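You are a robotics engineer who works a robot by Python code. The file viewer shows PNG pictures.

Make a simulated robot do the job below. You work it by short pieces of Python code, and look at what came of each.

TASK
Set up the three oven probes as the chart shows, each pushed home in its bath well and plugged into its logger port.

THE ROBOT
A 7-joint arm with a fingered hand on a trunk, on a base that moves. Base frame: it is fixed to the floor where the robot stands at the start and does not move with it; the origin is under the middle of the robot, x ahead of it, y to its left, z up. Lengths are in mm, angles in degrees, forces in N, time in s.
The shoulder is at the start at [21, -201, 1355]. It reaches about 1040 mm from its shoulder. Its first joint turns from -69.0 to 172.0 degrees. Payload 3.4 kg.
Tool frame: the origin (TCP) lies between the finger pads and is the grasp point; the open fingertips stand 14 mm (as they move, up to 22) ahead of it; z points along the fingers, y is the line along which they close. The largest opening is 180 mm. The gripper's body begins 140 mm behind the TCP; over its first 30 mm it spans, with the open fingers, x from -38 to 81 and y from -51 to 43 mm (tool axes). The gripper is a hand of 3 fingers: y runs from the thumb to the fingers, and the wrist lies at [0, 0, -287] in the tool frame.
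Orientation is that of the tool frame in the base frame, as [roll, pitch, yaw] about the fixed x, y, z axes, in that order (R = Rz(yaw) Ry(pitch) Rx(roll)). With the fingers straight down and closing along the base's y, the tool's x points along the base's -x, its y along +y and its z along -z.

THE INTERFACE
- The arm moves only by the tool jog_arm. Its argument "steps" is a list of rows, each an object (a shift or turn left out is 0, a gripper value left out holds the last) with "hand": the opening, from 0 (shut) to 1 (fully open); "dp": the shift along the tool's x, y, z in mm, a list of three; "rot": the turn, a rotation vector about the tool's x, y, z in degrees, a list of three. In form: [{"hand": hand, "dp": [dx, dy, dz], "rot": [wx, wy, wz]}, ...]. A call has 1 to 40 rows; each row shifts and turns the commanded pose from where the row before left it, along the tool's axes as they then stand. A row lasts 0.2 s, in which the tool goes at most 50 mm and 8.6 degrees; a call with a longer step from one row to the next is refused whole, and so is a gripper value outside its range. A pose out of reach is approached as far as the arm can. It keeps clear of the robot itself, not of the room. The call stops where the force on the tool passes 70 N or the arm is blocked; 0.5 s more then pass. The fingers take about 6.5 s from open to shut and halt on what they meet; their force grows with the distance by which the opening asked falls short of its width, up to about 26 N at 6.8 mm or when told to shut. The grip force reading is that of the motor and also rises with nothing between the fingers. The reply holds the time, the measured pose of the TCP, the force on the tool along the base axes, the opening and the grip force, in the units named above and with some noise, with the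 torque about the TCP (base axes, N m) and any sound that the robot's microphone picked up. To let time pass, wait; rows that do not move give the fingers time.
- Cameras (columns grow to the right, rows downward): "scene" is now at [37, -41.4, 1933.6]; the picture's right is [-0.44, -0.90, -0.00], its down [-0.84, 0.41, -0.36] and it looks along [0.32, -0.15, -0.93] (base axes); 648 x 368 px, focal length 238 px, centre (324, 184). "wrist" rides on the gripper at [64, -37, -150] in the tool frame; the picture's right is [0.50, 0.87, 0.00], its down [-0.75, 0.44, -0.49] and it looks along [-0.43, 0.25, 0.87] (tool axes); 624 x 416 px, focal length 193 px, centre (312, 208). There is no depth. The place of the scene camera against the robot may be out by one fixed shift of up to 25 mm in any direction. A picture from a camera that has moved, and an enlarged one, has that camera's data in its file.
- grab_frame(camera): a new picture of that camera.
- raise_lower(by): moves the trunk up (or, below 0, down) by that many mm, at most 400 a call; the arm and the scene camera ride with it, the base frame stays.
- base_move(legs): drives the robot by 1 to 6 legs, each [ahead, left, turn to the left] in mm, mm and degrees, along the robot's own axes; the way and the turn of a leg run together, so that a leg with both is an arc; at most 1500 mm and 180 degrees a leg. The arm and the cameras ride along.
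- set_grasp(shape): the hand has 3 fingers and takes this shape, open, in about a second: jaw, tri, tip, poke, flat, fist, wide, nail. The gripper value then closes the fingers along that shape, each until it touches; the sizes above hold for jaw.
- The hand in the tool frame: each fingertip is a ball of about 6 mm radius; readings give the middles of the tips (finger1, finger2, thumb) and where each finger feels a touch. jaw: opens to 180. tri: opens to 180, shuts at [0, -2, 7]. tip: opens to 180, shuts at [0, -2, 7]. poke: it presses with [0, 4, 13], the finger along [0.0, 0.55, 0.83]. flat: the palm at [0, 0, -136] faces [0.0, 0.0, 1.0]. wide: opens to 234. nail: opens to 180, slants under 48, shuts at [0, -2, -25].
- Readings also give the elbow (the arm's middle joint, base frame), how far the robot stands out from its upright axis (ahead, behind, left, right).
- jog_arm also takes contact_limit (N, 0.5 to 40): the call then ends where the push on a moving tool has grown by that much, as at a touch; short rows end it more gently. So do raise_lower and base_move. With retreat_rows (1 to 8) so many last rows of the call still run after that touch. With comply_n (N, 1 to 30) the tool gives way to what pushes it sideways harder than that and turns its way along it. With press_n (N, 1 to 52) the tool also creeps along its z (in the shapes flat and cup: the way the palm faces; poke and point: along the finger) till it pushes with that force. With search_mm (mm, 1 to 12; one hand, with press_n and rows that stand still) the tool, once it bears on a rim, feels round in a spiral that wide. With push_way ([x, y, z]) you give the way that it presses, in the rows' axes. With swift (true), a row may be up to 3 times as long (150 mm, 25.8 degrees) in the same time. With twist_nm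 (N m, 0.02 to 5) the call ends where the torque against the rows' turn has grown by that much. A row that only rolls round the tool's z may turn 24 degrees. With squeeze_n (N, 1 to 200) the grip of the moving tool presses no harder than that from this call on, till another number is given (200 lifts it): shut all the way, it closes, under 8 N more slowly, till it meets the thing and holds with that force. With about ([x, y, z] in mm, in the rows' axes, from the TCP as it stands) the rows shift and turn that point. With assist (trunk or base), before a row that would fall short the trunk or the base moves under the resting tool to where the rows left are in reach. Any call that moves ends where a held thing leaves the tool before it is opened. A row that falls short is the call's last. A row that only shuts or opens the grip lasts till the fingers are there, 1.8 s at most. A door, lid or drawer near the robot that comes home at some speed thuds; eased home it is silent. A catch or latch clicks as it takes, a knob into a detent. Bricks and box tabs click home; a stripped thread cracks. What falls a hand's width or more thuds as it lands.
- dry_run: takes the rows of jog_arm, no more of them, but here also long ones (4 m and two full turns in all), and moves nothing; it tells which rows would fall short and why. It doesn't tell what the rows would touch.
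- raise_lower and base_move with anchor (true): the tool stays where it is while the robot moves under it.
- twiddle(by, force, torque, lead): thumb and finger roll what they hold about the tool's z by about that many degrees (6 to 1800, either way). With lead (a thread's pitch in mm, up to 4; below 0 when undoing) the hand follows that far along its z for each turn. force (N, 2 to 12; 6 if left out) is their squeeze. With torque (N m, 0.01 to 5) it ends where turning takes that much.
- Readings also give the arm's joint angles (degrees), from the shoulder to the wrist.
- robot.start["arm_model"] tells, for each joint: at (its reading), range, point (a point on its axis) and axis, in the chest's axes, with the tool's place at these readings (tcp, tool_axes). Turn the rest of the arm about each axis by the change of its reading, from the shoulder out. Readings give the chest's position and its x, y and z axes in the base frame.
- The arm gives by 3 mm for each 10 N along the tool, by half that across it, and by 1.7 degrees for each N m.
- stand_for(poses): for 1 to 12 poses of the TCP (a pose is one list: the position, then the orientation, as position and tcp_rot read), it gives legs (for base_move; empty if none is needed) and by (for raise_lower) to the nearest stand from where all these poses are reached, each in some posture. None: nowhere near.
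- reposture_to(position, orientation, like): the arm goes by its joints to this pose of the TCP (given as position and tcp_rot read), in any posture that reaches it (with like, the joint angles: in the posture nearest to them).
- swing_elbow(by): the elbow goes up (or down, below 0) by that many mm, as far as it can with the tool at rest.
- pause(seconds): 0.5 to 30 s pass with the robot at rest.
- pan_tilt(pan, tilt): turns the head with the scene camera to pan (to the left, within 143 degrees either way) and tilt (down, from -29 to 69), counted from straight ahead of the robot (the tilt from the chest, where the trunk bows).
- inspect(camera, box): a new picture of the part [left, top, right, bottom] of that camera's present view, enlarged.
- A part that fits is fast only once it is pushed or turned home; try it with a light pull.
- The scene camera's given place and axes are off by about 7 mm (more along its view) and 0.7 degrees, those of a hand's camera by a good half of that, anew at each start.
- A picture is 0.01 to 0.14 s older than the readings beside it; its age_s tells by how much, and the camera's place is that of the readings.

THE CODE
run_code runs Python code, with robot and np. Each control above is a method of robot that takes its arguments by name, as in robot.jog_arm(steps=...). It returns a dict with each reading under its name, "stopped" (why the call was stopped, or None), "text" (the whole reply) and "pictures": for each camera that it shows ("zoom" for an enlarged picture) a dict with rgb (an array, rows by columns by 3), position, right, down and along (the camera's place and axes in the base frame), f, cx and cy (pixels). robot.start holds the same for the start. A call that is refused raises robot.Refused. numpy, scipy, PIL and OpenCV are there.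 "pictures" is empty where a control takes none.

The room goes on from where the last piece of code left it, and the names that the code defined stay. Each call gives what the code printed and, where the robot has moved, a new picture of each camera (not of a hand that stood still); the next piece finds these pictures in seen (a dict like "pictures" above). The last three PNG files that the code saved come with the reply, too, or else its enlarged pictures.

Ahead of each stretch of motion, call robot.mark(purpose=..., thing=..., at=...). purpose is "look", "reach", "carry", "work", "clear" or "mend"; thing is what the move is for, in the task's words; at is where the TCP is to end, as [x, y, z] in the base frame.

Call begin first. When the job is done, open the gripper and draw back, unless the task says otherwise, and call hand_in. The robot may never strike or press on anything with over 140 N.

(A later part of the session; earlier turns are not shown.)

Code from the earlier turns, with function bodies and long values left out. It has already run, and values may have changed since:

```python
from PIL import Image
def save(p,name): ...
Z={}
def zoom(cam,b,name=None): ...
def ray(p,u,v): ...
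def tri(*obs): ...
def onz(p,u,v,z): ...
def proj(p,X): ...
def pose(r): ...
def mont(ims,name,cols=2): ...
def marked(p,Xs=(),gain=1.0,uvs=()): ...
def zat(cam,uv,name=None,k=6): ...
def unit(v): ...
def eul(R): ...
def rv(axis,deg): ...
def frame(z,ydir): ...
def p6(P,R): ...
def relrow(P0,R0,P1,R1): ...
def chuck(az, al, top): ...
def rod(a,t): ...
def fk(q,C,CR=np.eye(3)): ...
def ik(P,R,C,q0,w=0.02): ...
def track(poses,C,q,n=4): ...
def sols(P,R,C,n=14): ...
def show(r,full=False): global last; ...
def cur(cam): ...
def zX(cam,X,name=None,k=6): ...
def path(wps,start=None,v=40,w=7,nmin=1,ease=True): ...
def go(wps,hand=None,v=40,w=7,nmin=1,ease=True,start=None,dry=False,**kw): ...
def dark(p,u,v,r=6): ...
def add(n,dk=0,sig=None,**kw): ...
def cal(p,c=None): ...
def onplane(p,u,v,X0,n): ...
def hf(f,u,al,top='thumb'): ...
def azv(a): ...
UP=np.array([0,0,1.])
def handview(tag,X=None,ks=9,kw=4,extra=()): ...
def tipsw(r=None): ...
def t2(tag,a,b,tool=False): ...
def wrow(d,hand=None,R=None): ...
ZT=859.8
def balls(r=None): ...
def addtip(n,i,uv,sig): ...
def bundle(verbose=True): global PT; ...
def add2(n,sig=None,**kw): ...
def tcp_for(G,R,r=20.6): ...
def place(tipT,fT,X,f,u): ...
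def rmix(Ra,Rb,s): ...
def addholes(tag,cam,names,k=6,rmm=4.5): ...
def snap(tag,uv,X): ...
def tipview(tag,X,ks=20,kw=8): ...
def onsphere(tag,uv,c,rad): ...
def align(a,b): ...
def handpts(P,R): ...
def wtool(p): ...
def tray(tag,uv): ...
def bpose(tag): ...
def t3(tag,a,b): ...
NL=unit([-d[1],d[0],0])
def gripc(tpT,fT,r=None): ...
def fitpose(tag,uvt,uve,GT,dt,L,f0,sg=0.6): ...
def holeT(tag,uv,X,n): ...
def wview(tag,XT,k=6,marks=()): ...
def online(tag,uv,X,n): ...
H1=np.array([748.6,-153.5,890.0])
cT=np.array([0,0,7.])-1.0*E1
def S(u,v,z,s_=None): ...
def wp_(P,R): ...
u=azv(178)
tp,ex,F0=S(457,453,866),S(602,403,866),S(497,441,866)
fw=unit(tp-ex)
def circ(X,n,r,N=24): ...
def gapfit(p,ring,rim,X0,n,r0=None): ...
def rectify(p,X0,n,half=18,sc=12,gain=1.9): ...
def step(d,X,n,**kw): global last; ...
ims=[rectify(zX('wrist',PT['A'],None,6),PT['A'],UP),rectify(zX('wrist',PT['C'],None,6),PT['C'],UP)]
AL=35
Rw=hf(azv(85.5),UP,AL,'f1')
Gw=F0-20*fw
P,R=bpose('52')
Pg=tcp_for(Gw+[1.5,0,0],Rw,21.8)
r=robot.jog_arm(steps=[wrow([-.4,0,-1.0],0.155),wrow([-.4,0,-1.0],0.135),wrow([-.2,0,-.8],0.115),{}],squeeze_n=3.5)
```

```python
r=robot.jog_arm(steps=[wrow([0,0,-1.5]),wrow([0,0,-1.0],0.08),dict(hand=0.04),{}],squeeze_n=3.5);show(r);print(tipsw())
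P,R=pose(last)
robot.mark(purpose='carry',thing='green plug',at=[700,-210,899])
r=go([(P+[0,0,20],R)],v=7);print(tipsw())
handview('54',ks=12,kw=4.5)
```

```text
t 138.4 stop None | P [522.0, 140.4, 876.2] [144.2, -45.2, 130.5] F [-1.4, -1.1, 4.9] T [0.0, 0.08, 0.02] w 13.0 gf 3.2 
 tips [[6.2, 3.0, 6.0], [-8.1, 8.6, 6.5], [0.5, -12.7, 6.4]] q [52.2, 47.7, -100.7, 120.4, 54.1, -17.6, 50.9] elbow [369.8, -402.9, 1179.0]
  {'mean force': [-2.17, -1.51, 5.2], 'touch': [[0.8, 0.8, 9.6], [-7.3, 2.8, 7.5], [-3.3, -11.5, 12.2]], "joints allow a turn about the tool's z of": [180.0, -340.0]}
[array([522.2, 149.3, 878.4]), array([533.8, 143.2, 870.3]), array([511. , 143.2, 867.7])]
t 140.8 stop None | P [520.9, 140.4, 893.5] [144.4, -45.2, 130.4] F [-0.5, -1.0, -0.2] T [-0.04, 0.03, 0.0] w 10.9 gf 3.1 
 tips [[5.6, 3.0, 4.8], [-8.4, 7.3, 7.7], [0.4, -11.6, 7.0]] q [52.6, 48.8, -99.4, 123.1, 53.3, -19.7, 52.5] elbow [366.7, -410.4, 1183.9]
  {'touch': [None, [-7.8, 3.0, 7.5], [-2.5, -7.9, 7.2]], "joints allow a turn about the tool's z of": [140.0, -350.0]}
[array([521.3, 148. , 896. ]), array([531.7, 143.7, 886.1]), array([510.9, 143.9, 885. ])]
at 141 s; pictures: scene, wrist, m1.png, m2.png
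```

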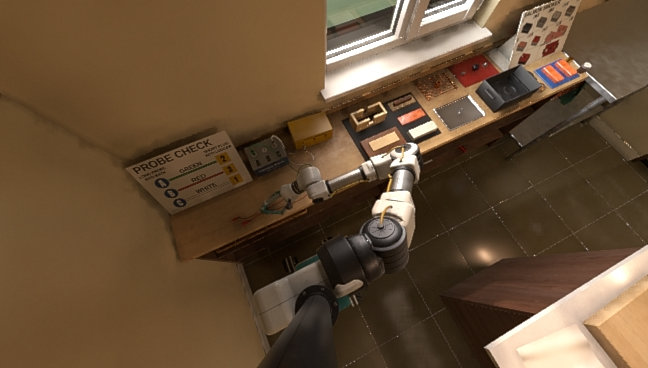

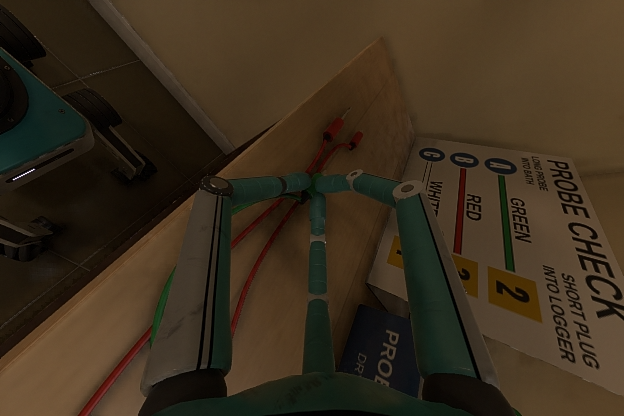

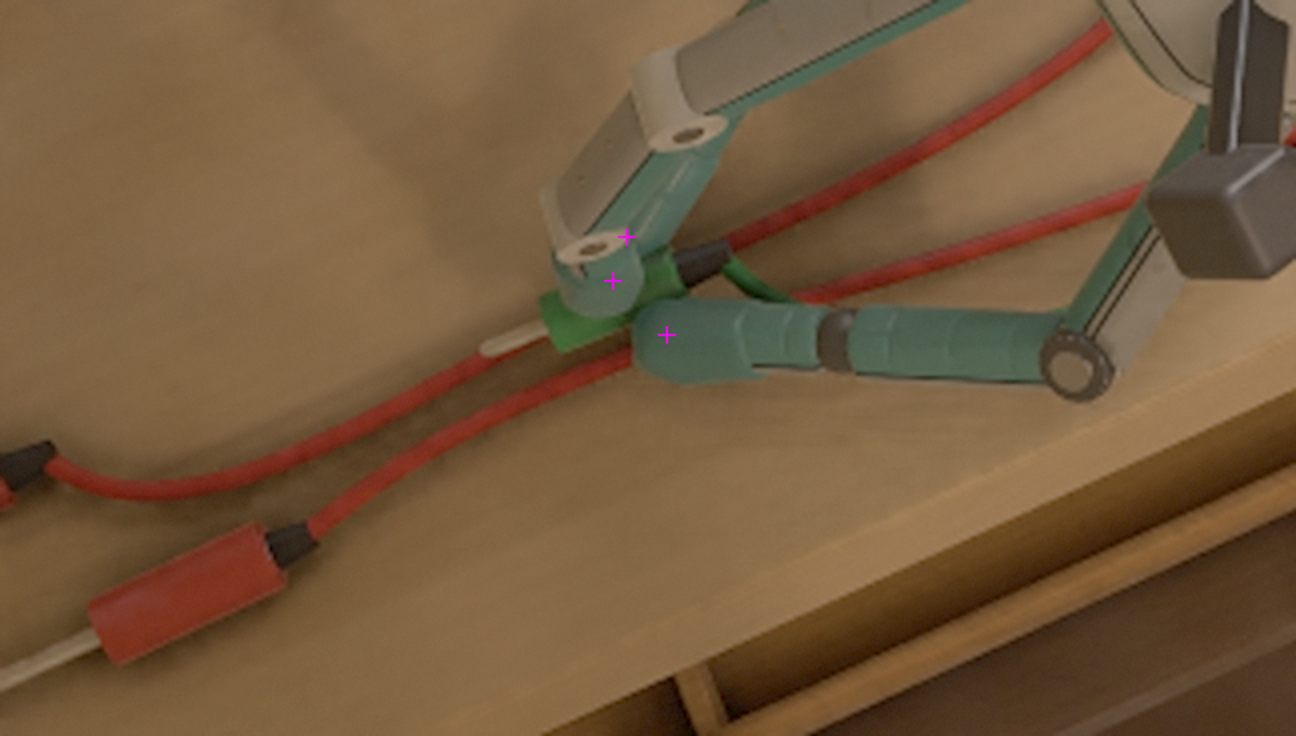

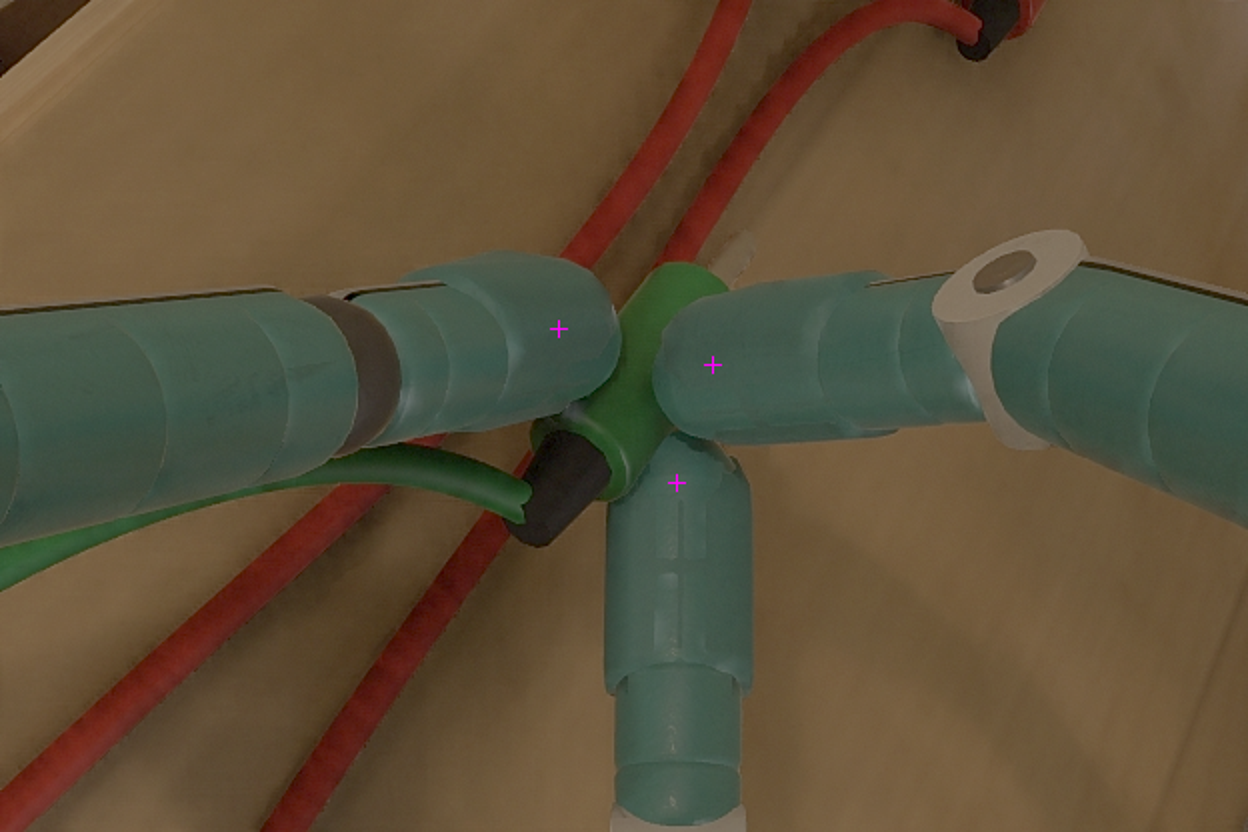

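```python
tpT=t3('54',(479,353),(749,233));exT=t3('54',(728,252),(526,527));fT=unit(tpT-exT);print(np.linalg.norm(tpT-exT),(pose(last)[1]@fT).round(3).tolist())
GT=gripc(tpT,fT);dt=np.linalg.norm(tpT-GT);print(GT,dt)
H2=PT['p2']+[-.5,-.6,.4]
Pc,Rc=place(tpT,fT,H2-13*NL,NL,UP);P,R=bpose('54')
wps=[([530,105,925],rmix(R,Rc,.1)),([570,-30,935],rmix(R,Rc,.48)),([630,-170,925],rmix(R,Rc,.88)),(Pc,Rc)]
t_=robot.dry_run(steps=path(wps,v=26,w=5.5))['text'];print(t_)
if 'every row is in reach' in t_:
    robot.mark(purpose='carry',thing='green plug',at=[float(x) for x in Pc])
    r=go(wps,v=26,w=5.5,start=(P,R));P,R=pose(last)
    handview('55',X=P+R@(tpT-15*fT),ks=12,kw=5,extra=[P+R@tpT,P+R@exT,H2])
```

```text
tool [11.  6. 37.] world [523.8 177.5 882.6] [0.0, 0.0]
tool [-14.8  -6.1  -3.9] world [522.  127.7 882.7] [0.1, 0.1]
49.82234913691993 [0.036, 0.999, -0.003]
[-7.  -2.4  8.5] 34.71621877987221
every row is in reach
fingertips at the last pose, as now bent (base frame): [[703.0, -207.0, 903.0], [698.0, -217.0, 895.0], [699.0, -197.0, 892.0]]
t 145.9 stop None | P [696.6, -204.9, 901.6] [142.6, -44.0, 39.1] F [0.3, 0.6, -1.0] T [0.0, 0.01, 0.01] w 10.9 gf 3.2 
 tips [[5.6, 3.0, 4.8], [-8.4, 7.3, 7.7], [0.4, -11.6, 7.0]] q [0.1, 42.3, -39.5, 117.3, -19.7, -60.7, 128.2] elbow [175.4, -382.1, 1059.7]
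  {'touch': [None, [-5.7, 2.9, 7.2], [-1.8, -8.6, 7.7]], "joints allow a turn about the tool's z of": [110.0, -360.0]}
at 146 s; pictures: scene, wrist, m1.png, m2.png
```

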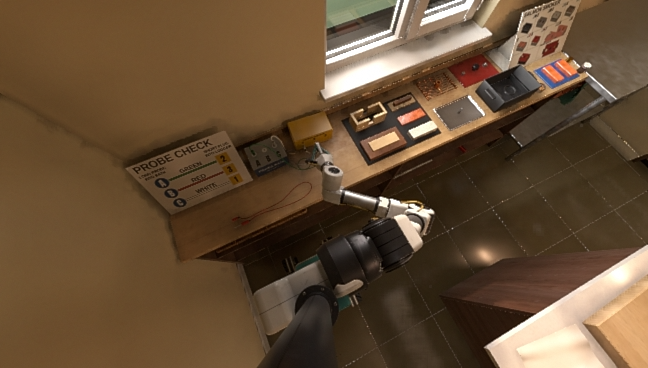

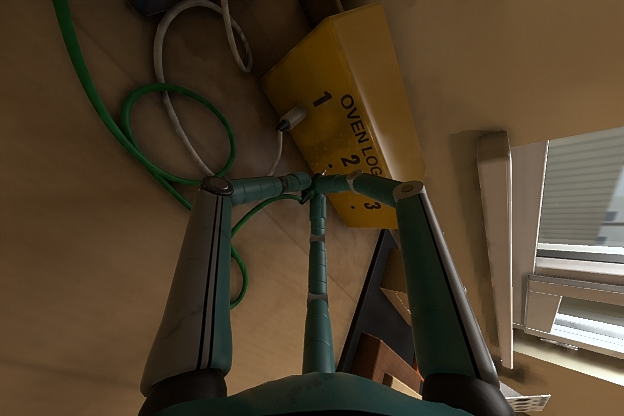

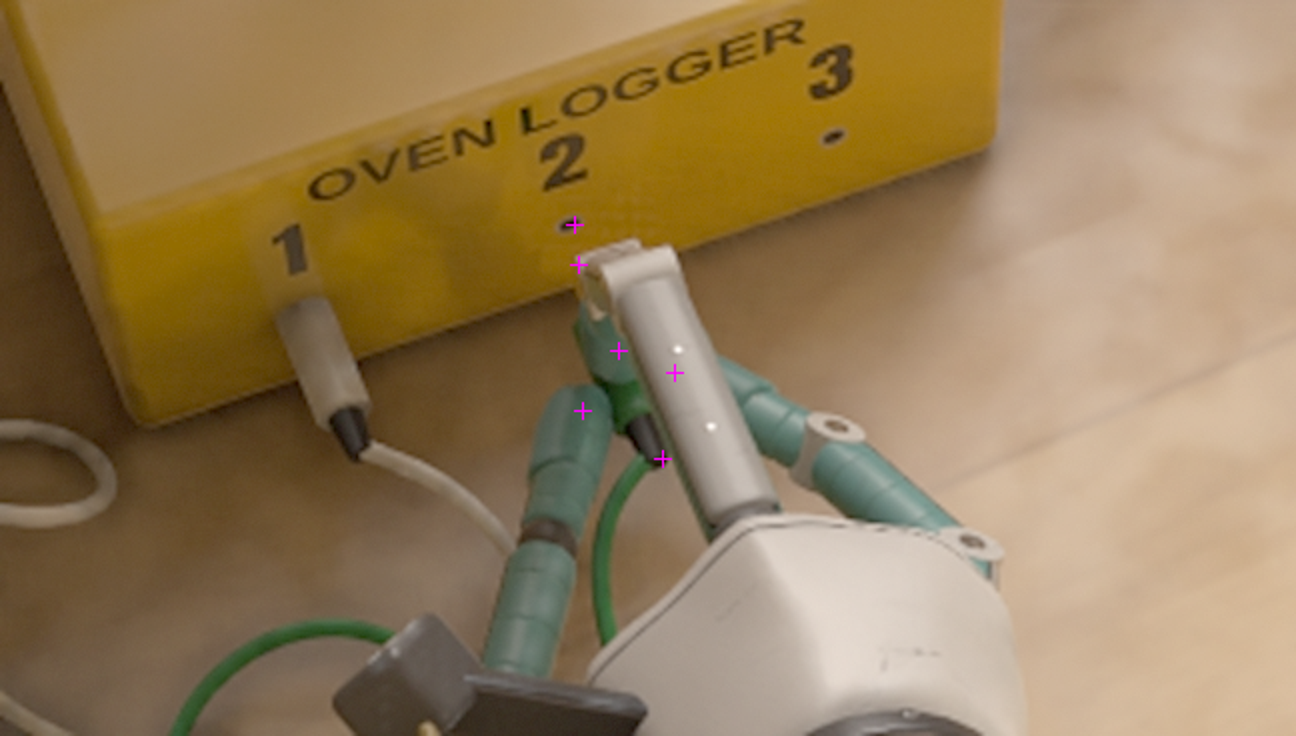

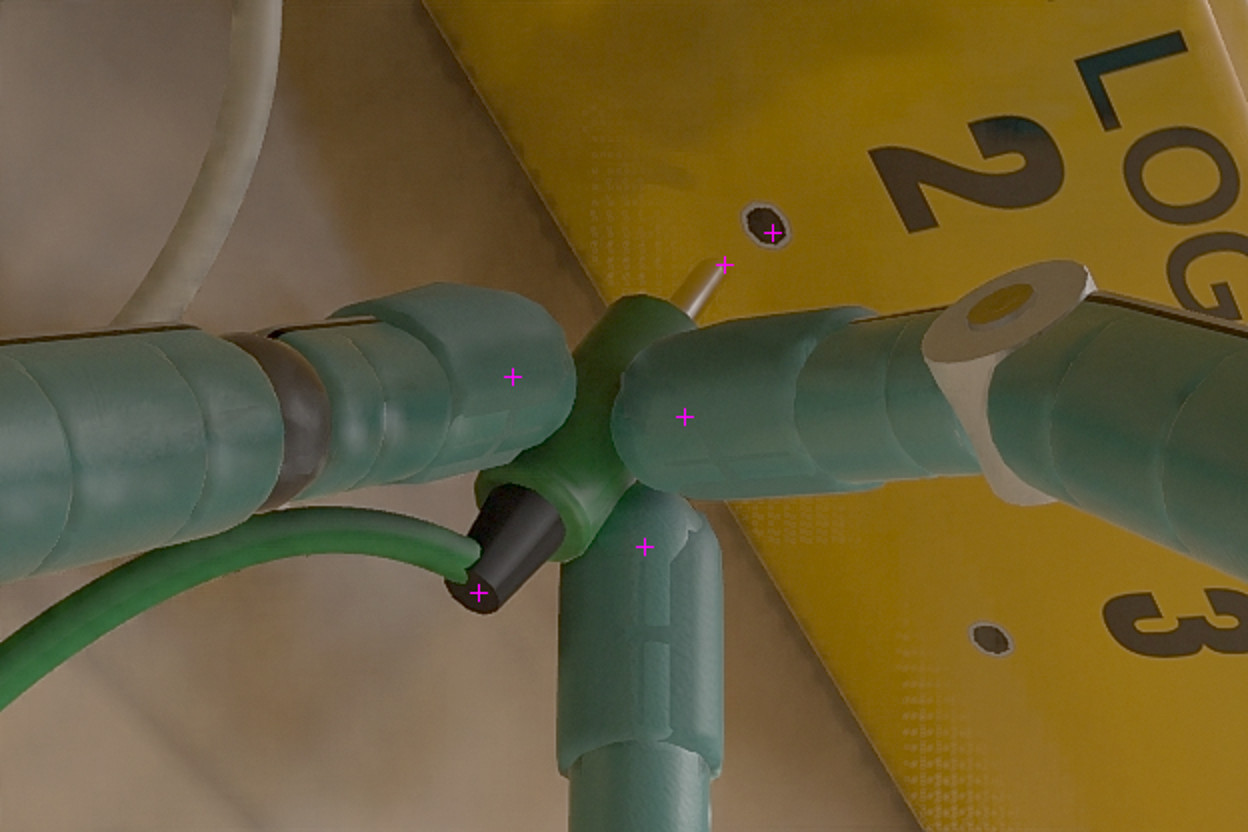

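```python
tpT,fT=fitpose('55',(718,260),(472,588),GT,dt,49.8,fT)
P,R=bpose('55');hT=holeT('55',(766,225),H2,NL);H=P+R@hT;print(tpT,H,'tip-hole',R@(tpT-hT),(R@fT).round(3).tolist())
t3('55',(570,226),(766,225));t3('55',(654,461),(472,588));print(tpT-49.8*fT,hT)
R2=align(R@fT,NL)@R
r=go([(H-3*NL-R2@tpT,R2)],v=6,w=3,start=(P,R))
wview('56',tpT-18*fT,6,[tpT,tpT-49.8*fT])
p=zX('wrist',H1-15*NL,'w56b',6);im=marked(cal(p),circ(H1,NL,6.3,12)+[H1-36*NL],gain=1.7);im.resize((1248,832),Image.BICUBIC).save('m1.png')
```

```text
res [ 0.3 -0.1  0.2 -0.  -0.   0.  -0.   0.1]
[11.2  5.8 37.1] [ 743.4 -212.4  890. ] tip-hole [-9.4  3.   0.3] [0.997, -0.076, -0.003]
tool [15.  10.  45.2] world [ 743.4 -212.4  890. ] [0.1, 0.1]
tool [-12.9  -6.8  -7.2] world [ 682.4 -203.8  893.3] [0.4, 0.4]
[-14.7  -6.1  -3.8] [15.  10.  45.2]
t 147.4 stop None | P [702.1, -210.2, 901.4] [142.2, -44.1, 38.3] F [0.0, -0.1, -0.5] T [0.02, 0.01, -0.02] w 10.9 gf 2.8 
 tips [[5.6, 3.0, 4.8], [-8.4, 7.3, 7.7], [0.4, -11.6, 7.0]] q [0.7, 41.3, -39.2, 116.2, -20.1, -60.9, 128.3] elbow [176.1, -379.2, 1054.6]
  {'touch': [None, [-6.7, 3.1, 6.7], [-1.9, -8.1, 6.9]], "joints allow a turn about the tool's z of": [110.0, -360.0]}
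pred [array([721.2, 287.1]), array([425.8, 681.2])]
at 147 s; pictures: scene, wrist, m2.png, m1.png
```

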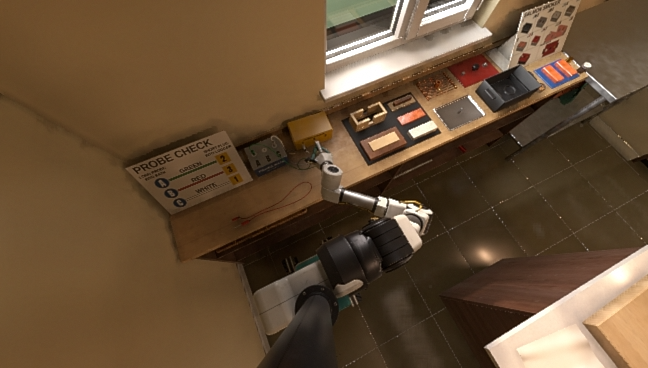

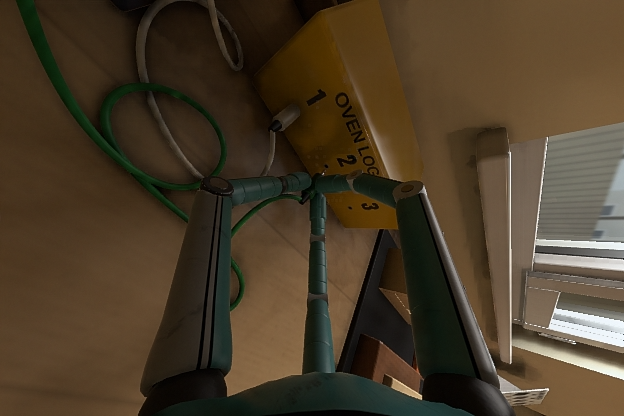

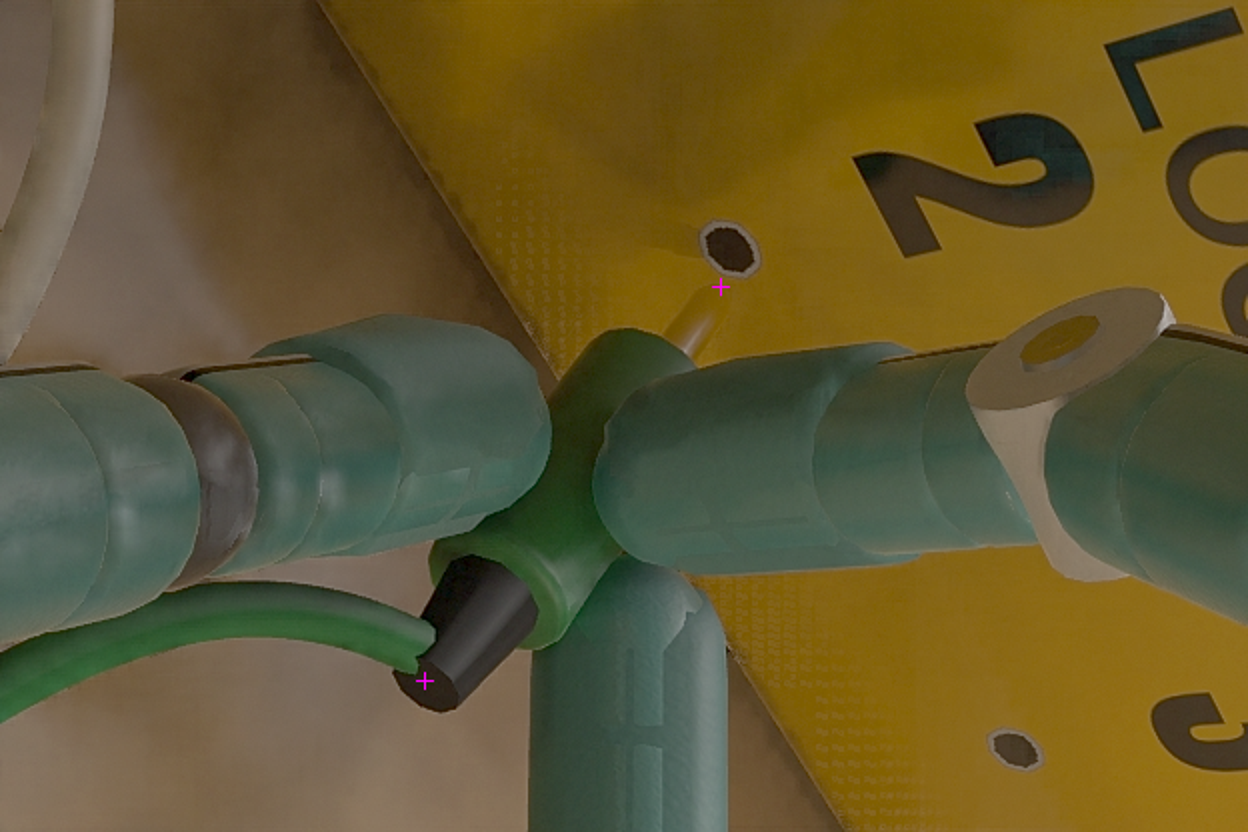

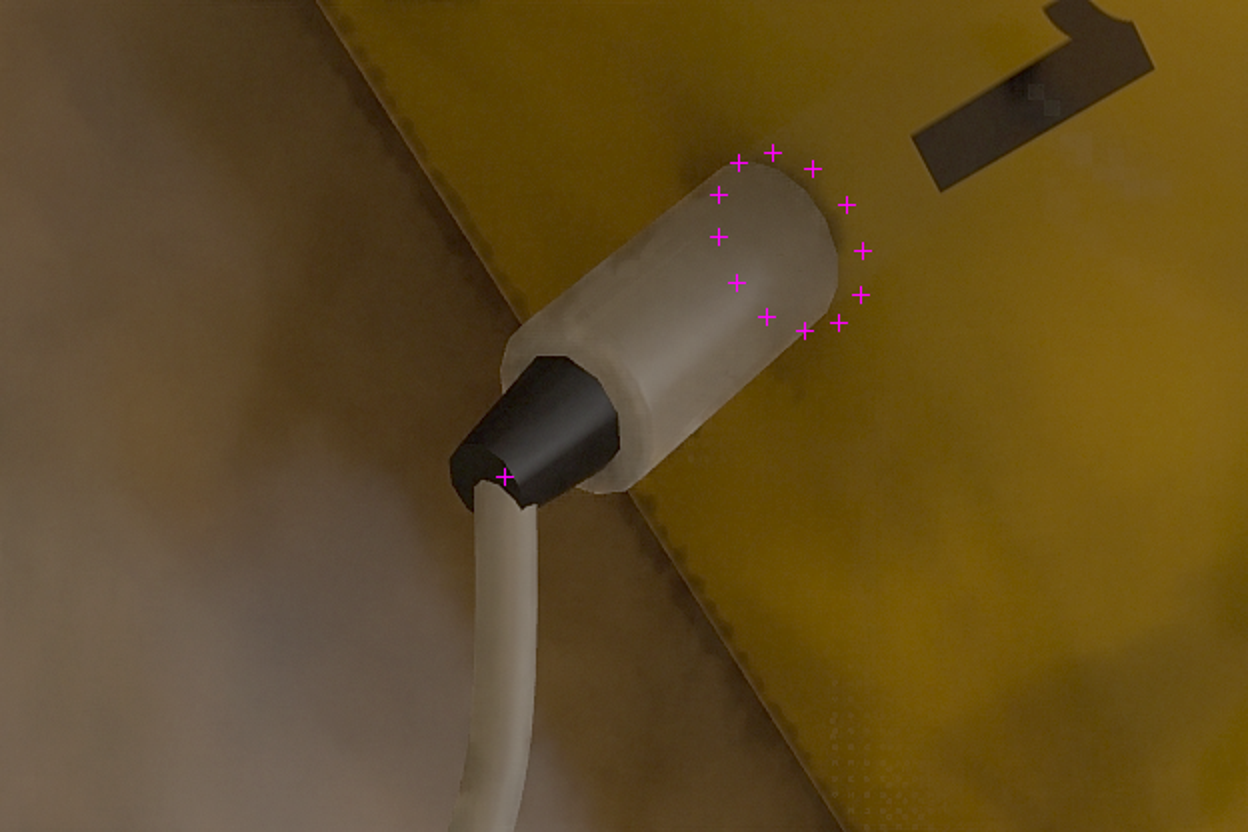

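```python
tpT=snap('56',(720,288),tpT)-1.0*tray('56',(720,288))[1]
P,R=bpose('56');hT=holeT('56',(730,249),H2,NL);e=R@(tpT-hT);lat=e-NL*(e@NL);print('tip-hole',e,e@NL,lat)
robot.mark(purpose='work',thing='green plug into port 2',at=[float(x) for x in P-e+13.5*NL])
rows=[wrow(-lat+1*NL)]+[wrow(NL*(-(e@NL)-1+6)/5)]*5
r=robot.jog_arm(steps=rows,contact_limit=2.5);show(r)
print('advance',(pose(last)[0]-P)@NL+e@NL)
wview('57',tpT-18*fT,6,[tpT,tpT-49.8*fT])
def rectL(p,X0,half=22,sc=10):
    import cv2
    q=cal(p);a=-UP;b=np.cross(NL,UP);N=2*half*sc
    g=(np.arange(N)+.5)/sc-half;XX=X0+10*UP+g[None,:,None]*b+g[:,None,None]*a
    d=XX-q['position'];z=d@q['along'];mu=q['cx']+q['f']*(d@q['right'])/z-.5;mv=q['cy']+q['f']*(d@q['down'])/z-.5
    im=cv2.remap(np.asarray(p['rgb']).astype(np.float32),mu.astype(np.float32),mv.astype(np.float32),cv2.INTER_CUBIC)
    lo,hi=np.percentile(im,[2,99.5]);v=q['position']-X0;print('shift per mm gap (px)',np.array([v@b,v@a])/(v@NL)*sc)
    return Image.fromarray((np.clip((im-lo)/(hi-lo),0,1)*255).astype(np.uint8))
mont([rectL(Z['w31'],H1),rectL(Z['w56b'],H1)],'m1.png')
```

```text
tip-hole [-4.9 -0.4  1.1] -4.872736807350223 [-0.1 -0.9  1.1]
t 149.5 stop stopped in row 6: the force on the tool changed by as much as was asked; the commanded pose now lies on the row's line, as far along as the tool got | P [712.4, -209.5, 899.5] [142.2, -44.1, 38.3] F [-2.0, 0.4, 0.4] T [-0.01, 0.01, 0.03] w 10.9 gf 3.0 
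 tips [[5.6, 3.0, 4.8], [-8.5, 6.5, 6.6], [0.4, -11.6, 7.0]] q [2.4, 41.0, -40.0, 114.7, -19.4, -60.6, 128.4] elbow [187.7, -378.4, 1053.2]
  {'touch': [None, [-7.7, 1.5, 6.8], [-3.2, -8.0, 7.0]], "joints allow a turn about the tool's z of": [110.0, -360.0], 'stopped in row 6': "the force on the tool changed by as much as was asked; the commanded pose now lies on the row's line, as far along as the tool got"}
advance 5.692652486588208
pred [array([721. , 286.2]), array([424.1, 682.4])]
shift per mm gap (px) [5.5 8.3]
shift per mm gap (px) [0.9 8.4]
at 149 s; pictures: scene, wrist, m2.png, m1.png
```

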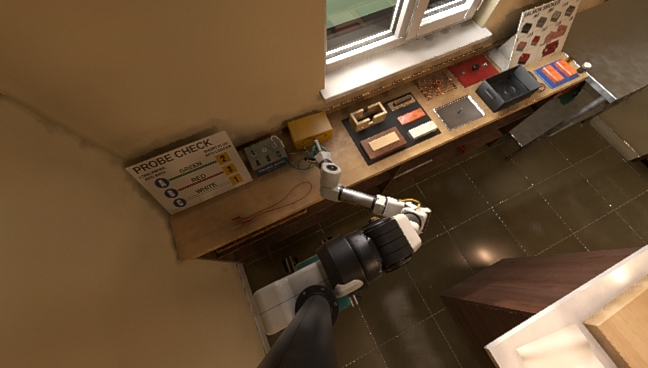

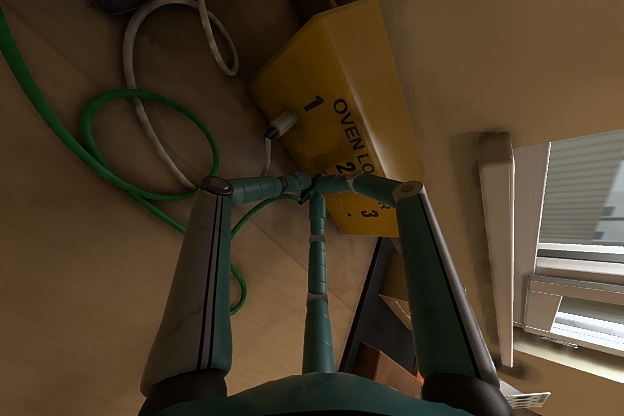

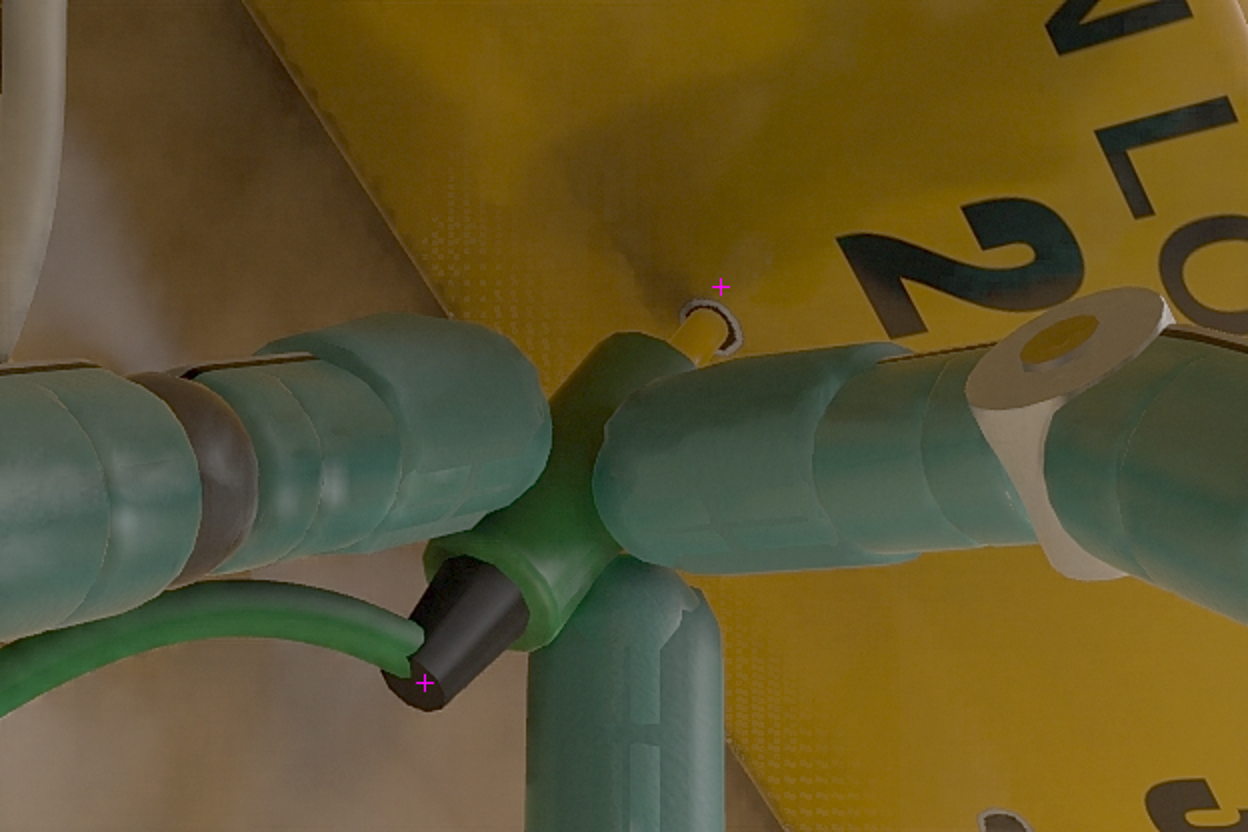

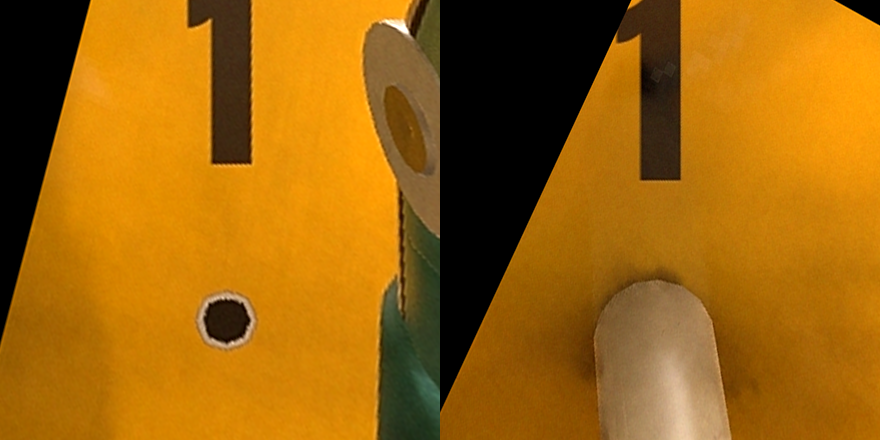

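```python
r=robot.jog_arm(steps=[dict(hand=0.02),wrow(NL*1.3),wrow(NL*1.3),wrow(NL*1.3)],squeeze_n=6.5,contact_limit=4);show(r)
wview('58',tpT-18*fT,6,[tpT,tpT-49.8*fT])
```

```text
t 150.9 stop None | P [715.0, -208.7, 900.0] [142.3, -44.1, 38.2] F [-2.1, 1.0, 0.8] T [0.0, -0.03, -0.02] w 11.2 gf 6.5 
 tips [[4.4, 3.4, 5.6], [-7.8, 6.8, 6.0], [0.4, -10.6, 5.9]] q [2.8, 40.9, -39.9, 114.3, -19.1, -60.5, 128.1] elbow [188.0, -377.7, 1051.6]
  {'touch': [[0.5, 1.0, 9.2], [-6.2, 2.6, 7.2], [-2.1, -8.1, 7.2]], "joints allow a turn about the tool's z of": [110.0, -360.0]}
pred [array([721. , 286.2]), array([424.1, 682.4])]
at 151 s; pictures: scene, wrist, m2.png
```

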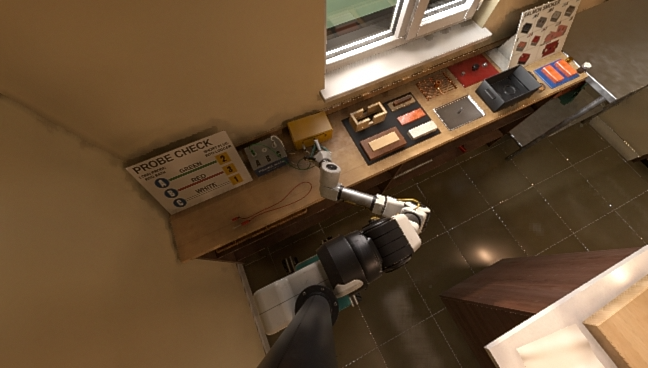

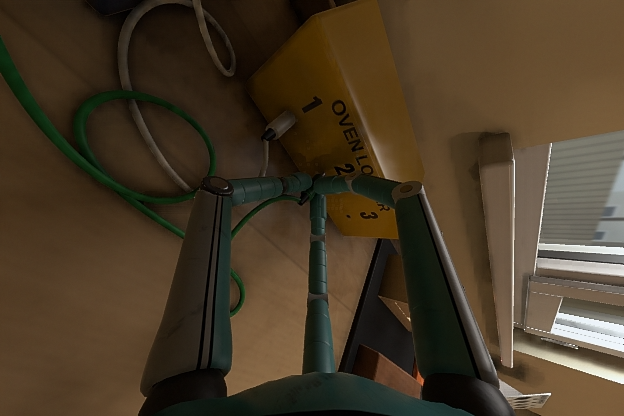

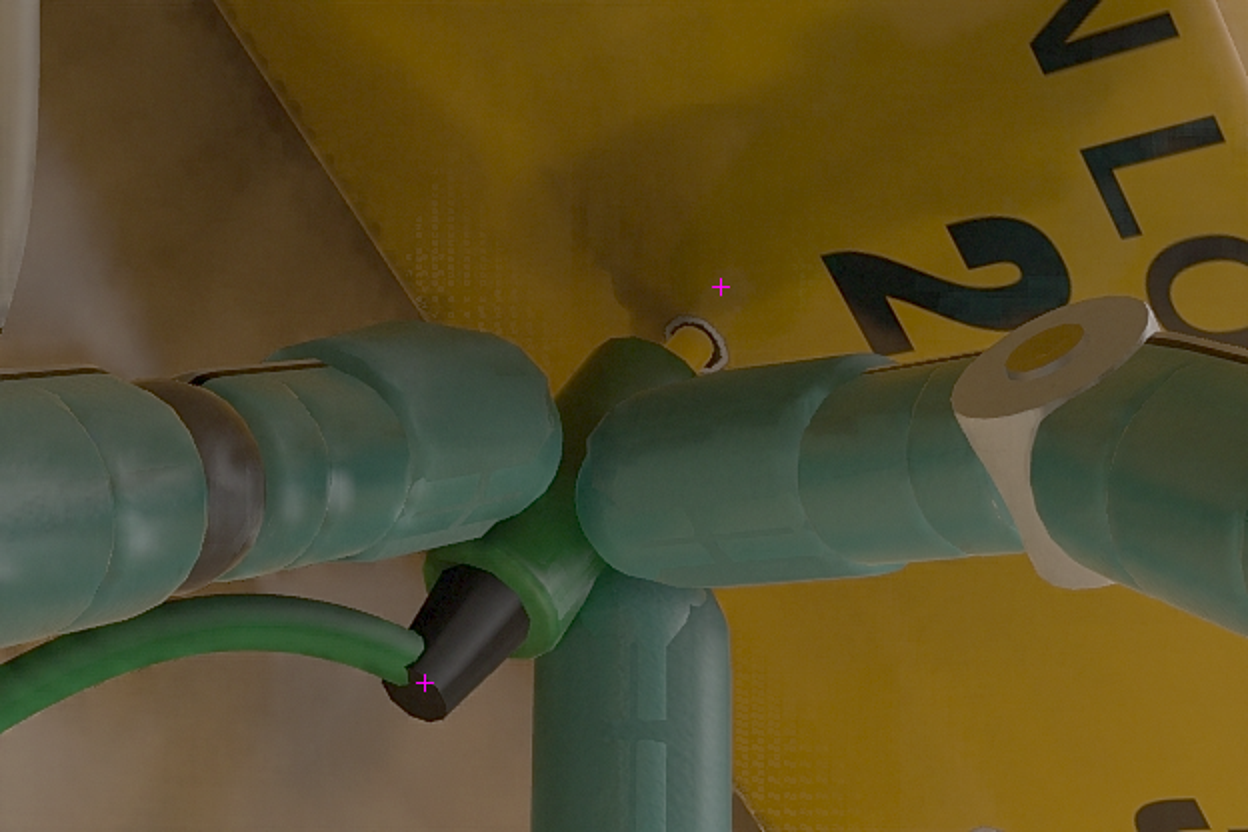

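```python
P,R=bpose('58');hT=holeT('58',(697,345),H2,NL);H=P+R@hT
t,off=online('58',(414,692),H,NL);print(H,'depth',t+49.8,off)
Pn=H+NL*(t+36-16.5)-R@cT;d=Pn-P;print(d)
d=d-0.8*NL
r=robot.jog_arm(steps=[dict(hand=0.11),wrow(d/2),wrow(d/2),{}]);show(r)
wview('59',tpT-18*fT,6,[cT])
```

```text
[ 743.3 -214.   890.6] depth 6.182490804518842 [ 0.1  1.5 -0.9]
[-0.4 -1.9 -4. ]
t 152.7 stop None | P [714.4, -211.2, 896.3] [142.2, -44.1, 38.3] F [0.1, 0.2, -0.4] T [0.03, 0.01, -0.02] w 18.9 gf 0.0 
 tips [[13.3, 8.1, 7.1], [-13.7, 8.0, 6.5], [-0.4, -16.9, 7.6]] q [2.3, 41.0, -39.7, 113.9, -19.5, -59.8, 128.4] elbow [189.8, -376.5, 1053.2]
  {"joints allow a turn about the tool's z of": [110.0, -360.0]}
pred [array([587.4, 505.9])]
at 153 s; pictures: scene, wrist, m2.png
```

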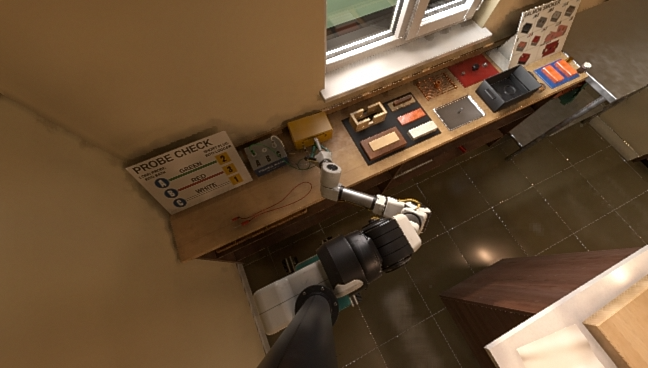

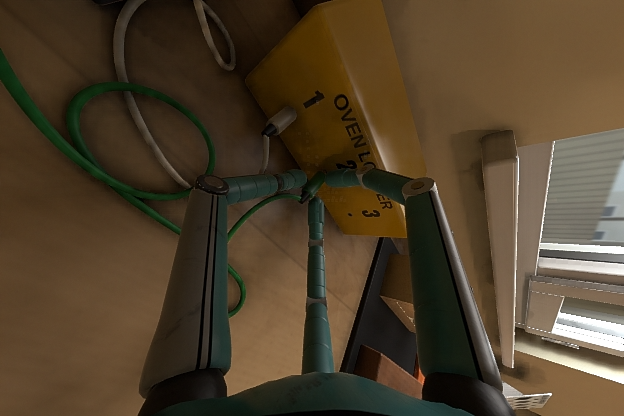

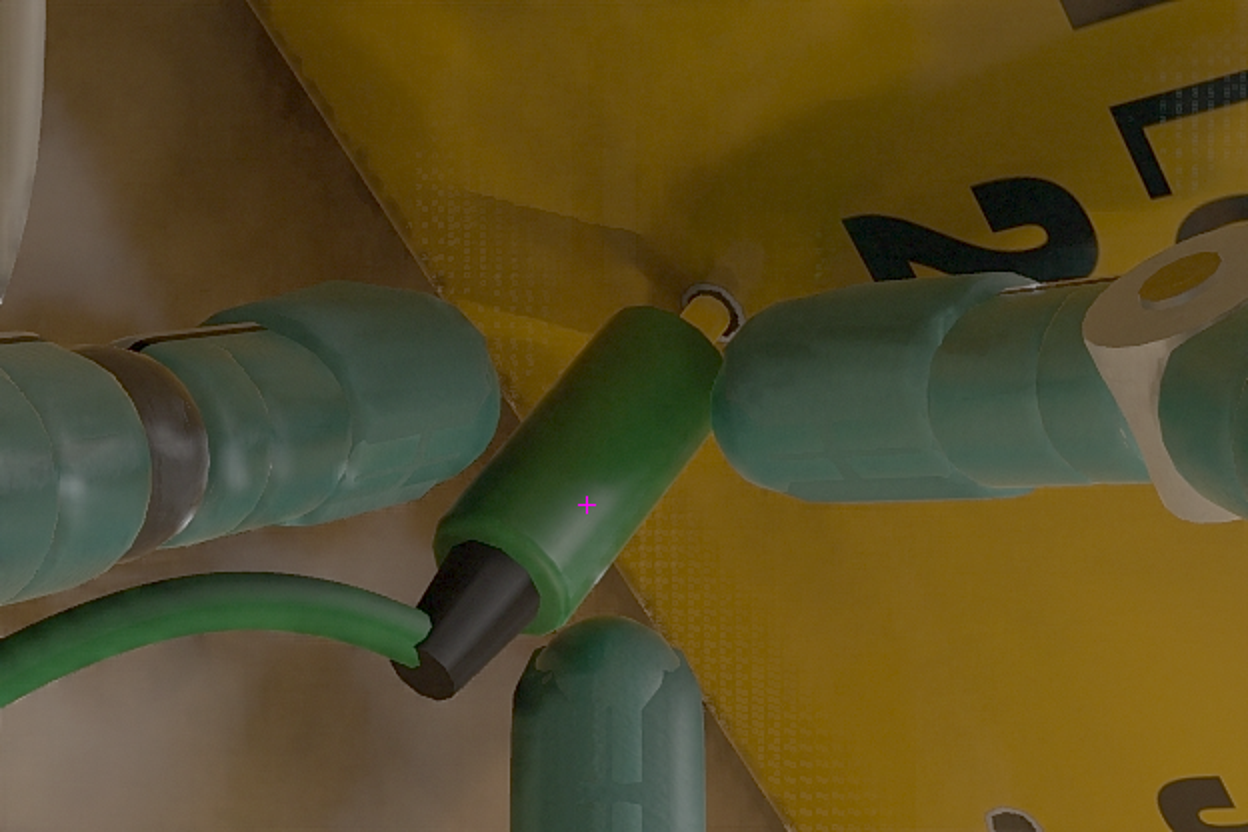

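```python
r=robot.jog_arm(steps=[wrow(-1.0*NL+[0,.7,-1.3]),dict(hand=0),{}],squeeze_n=17);show(r)
if all(x is not None for x in r.get('touch',[None])):
    r=robot.jog_arm(steps=[wrow(NL*2.2)]*7,contact_limit=12);show(r)
wview('60',tpT-18*fT,6,[cT])
mont([rectL(Z['w56'],H2),rectL(Z['w60'],H2)],'m1.png')
```

```text
t 154.1 stop None | P [715.4, -210.5, 896.6] [141.9, -44.4, 38.7] F [1.6, -0.3, 3.6] T [0.0, -0.15, -0.03] w 9.9 gf 17.1 
 tips [[9.1, 5.9, 7.5], [-8.6, 7.7, 7.5], [0.0, -7.7, 6.2]] q [2.2, 40.8, -39.6, 113.7, -19.9, -59.5, 128.6] elbow [185.3, -375.0, 1055.9]
  {'mean force': [0.98, 0.27, 2.88], 'touch': [[7.2, 3.9, 11.0], [-5.5, 4.8, 5.7], [-1.4, -5.1, 6.0]], "joints allow a turn about the tool's z of": [110.0, -360.0]}
t 156.1 stop stopped in row 7: the force on the tool changed by as much as was asked; the commanded pose now lies on the row's line, as far along as the tool got | P [722.7, -210.0, 896.7] [142.0, -44.5, 38.6] F [1.0, 0.3, 2.7] T [-0.01, -0.12, -0.01] w 10.3 gf 17.0 
 tips [[8.1, 5.3, 6.2], [-9.0, 5.5, 6.9], [0.1, -8.8, 5.2]] q [3.1, 40.1, -39.4, 112.8, -19.2, -59.2, 127.7] elbow [189.7, -373.3, 1051.2]
  {'touch': [[6.4, 3.7, 11.3], [-6.8, 4.3, 5.5], [-1.2, -5.7, 5.4]], "joints allow a turn about the tool's z of": [110.0, -360.0], 'heard': 'snap', 'stopped in row 7': "the force on the tool changed by as much as was asked; the commanded pose now lies on the row's line, as far along as the tool got"}
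pred [array([587.4, 505.9])]
shift per mm gap (px) [5.  8.4]
shift per mm gap (px) [5.7 9.3]
at 156 s; pictures: scene, wrist, m2.png, m1.png
```

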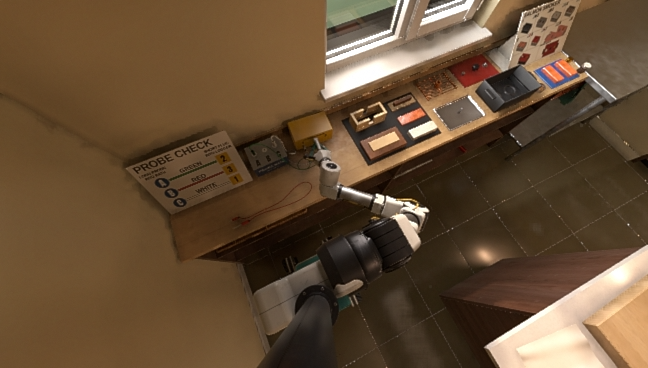

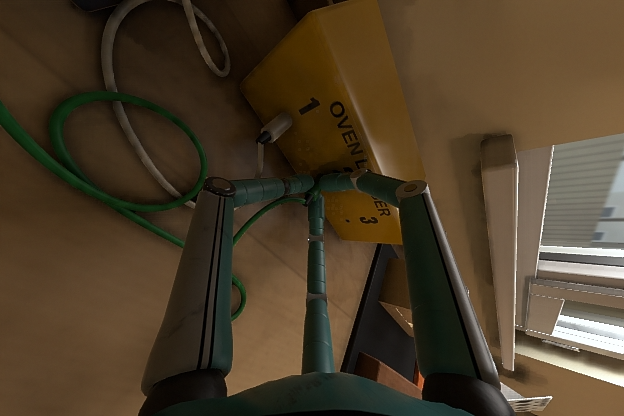

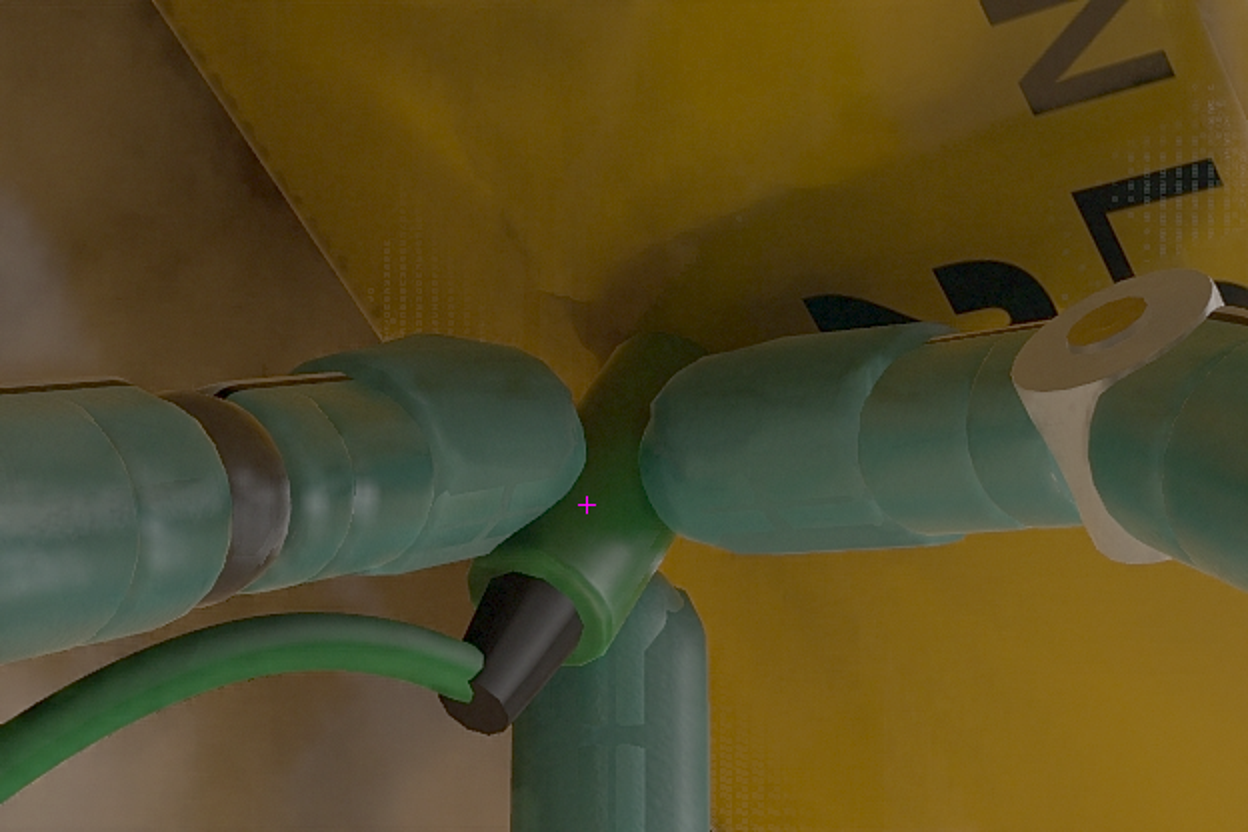

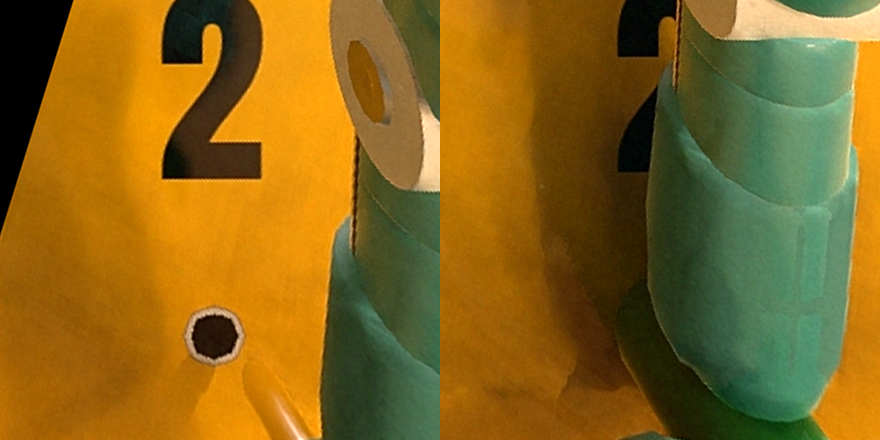

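```python
robot.mark(purpose='work',thing='green plug, light pull',at=[721,-210,897])
r=robot.jog_arm(steps=[wrow(-NL*2.2),{},{}]);show(r)
ims=[rectL(zX('wrist',H2,None,6),H2)]
if r['mean force'][0]>2.3:
    P,R=pose(last)
    robot.mark(purpose='clear',thing='green plug',at=[float(x) for x in P-28*NL+[0,0,28]])
    show(robot.jog_arm(steps=[wrow(2*NL+[0,0,1.5],0.135),dict(hand=0.135)]))
    ims.append(rectL(zX('wrist',H2,None,6),H2))
mont(ims,'m2.png')
p=zX('scene',[530,255,866],'s61',12);im=marked(cal(p),[],gain=1.7);im.resize((1296,736),Image.BICUBIC).save('m1.png')
p=zX('scene',[650,20,900],'s61b',3.6);im=marked(cal(p),[],gain=1.6);im.resize((1296,736),Image.BICUBIC).save('m3.png')
```

```text
t 156.9 stop None | P [721.5, -210.7, 897.2] [141.8, -44.5, 38.7] F [5.5, 1.4, 1.9] T [-0.02, -0.13, 0.01] w 10.0 gf 16.6 
 tips [[8.1, 5.3, 6.2], [-9.0, 5.5, 6.9], [0.1, -8.8, 5.2]] q [2.8, 40.2, -39.3, 112.9, -19.5, -59.1, 127.9] elbow [189.3, -373.9, 1053.3]
  {'mean force': [4.07, 1.2, 2.22], 'touch': [[6.1, 3.5, 11.8], [-6.7, 4.3, 5.6], [-0.1, -5.7, 5.6]], "joints allow a turn about the tool's z of": [110.0, -360.0]}
shift per mm gap (px) [5.7 9.3]
t 157.9 stop None | P [720.1, -210.5, 895.7] [142.2, -44.2, 38.3] F [0.2, 0.7, 0.6] T [-0.02, 0.0, -0.02] w 21.4 gf 0.1 
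 tips [[13.9, 8.3, 7.8], [-15.0, 8.9, 8.6], [0.7, -15.7, 7.2]] q [2.9, 40.2, -39.3, 113.1, -18.9, -59.5, 127.5] elbow [189.2, -372.0, 1052.8]
  {"joints allow a turn about the tool's z of": [110.0, -360.0]}
shift per mm gap (px) [5.7 9.2]
at 158 s; pictures: scene, wrist, m2.png, m1.png, m3.png
```

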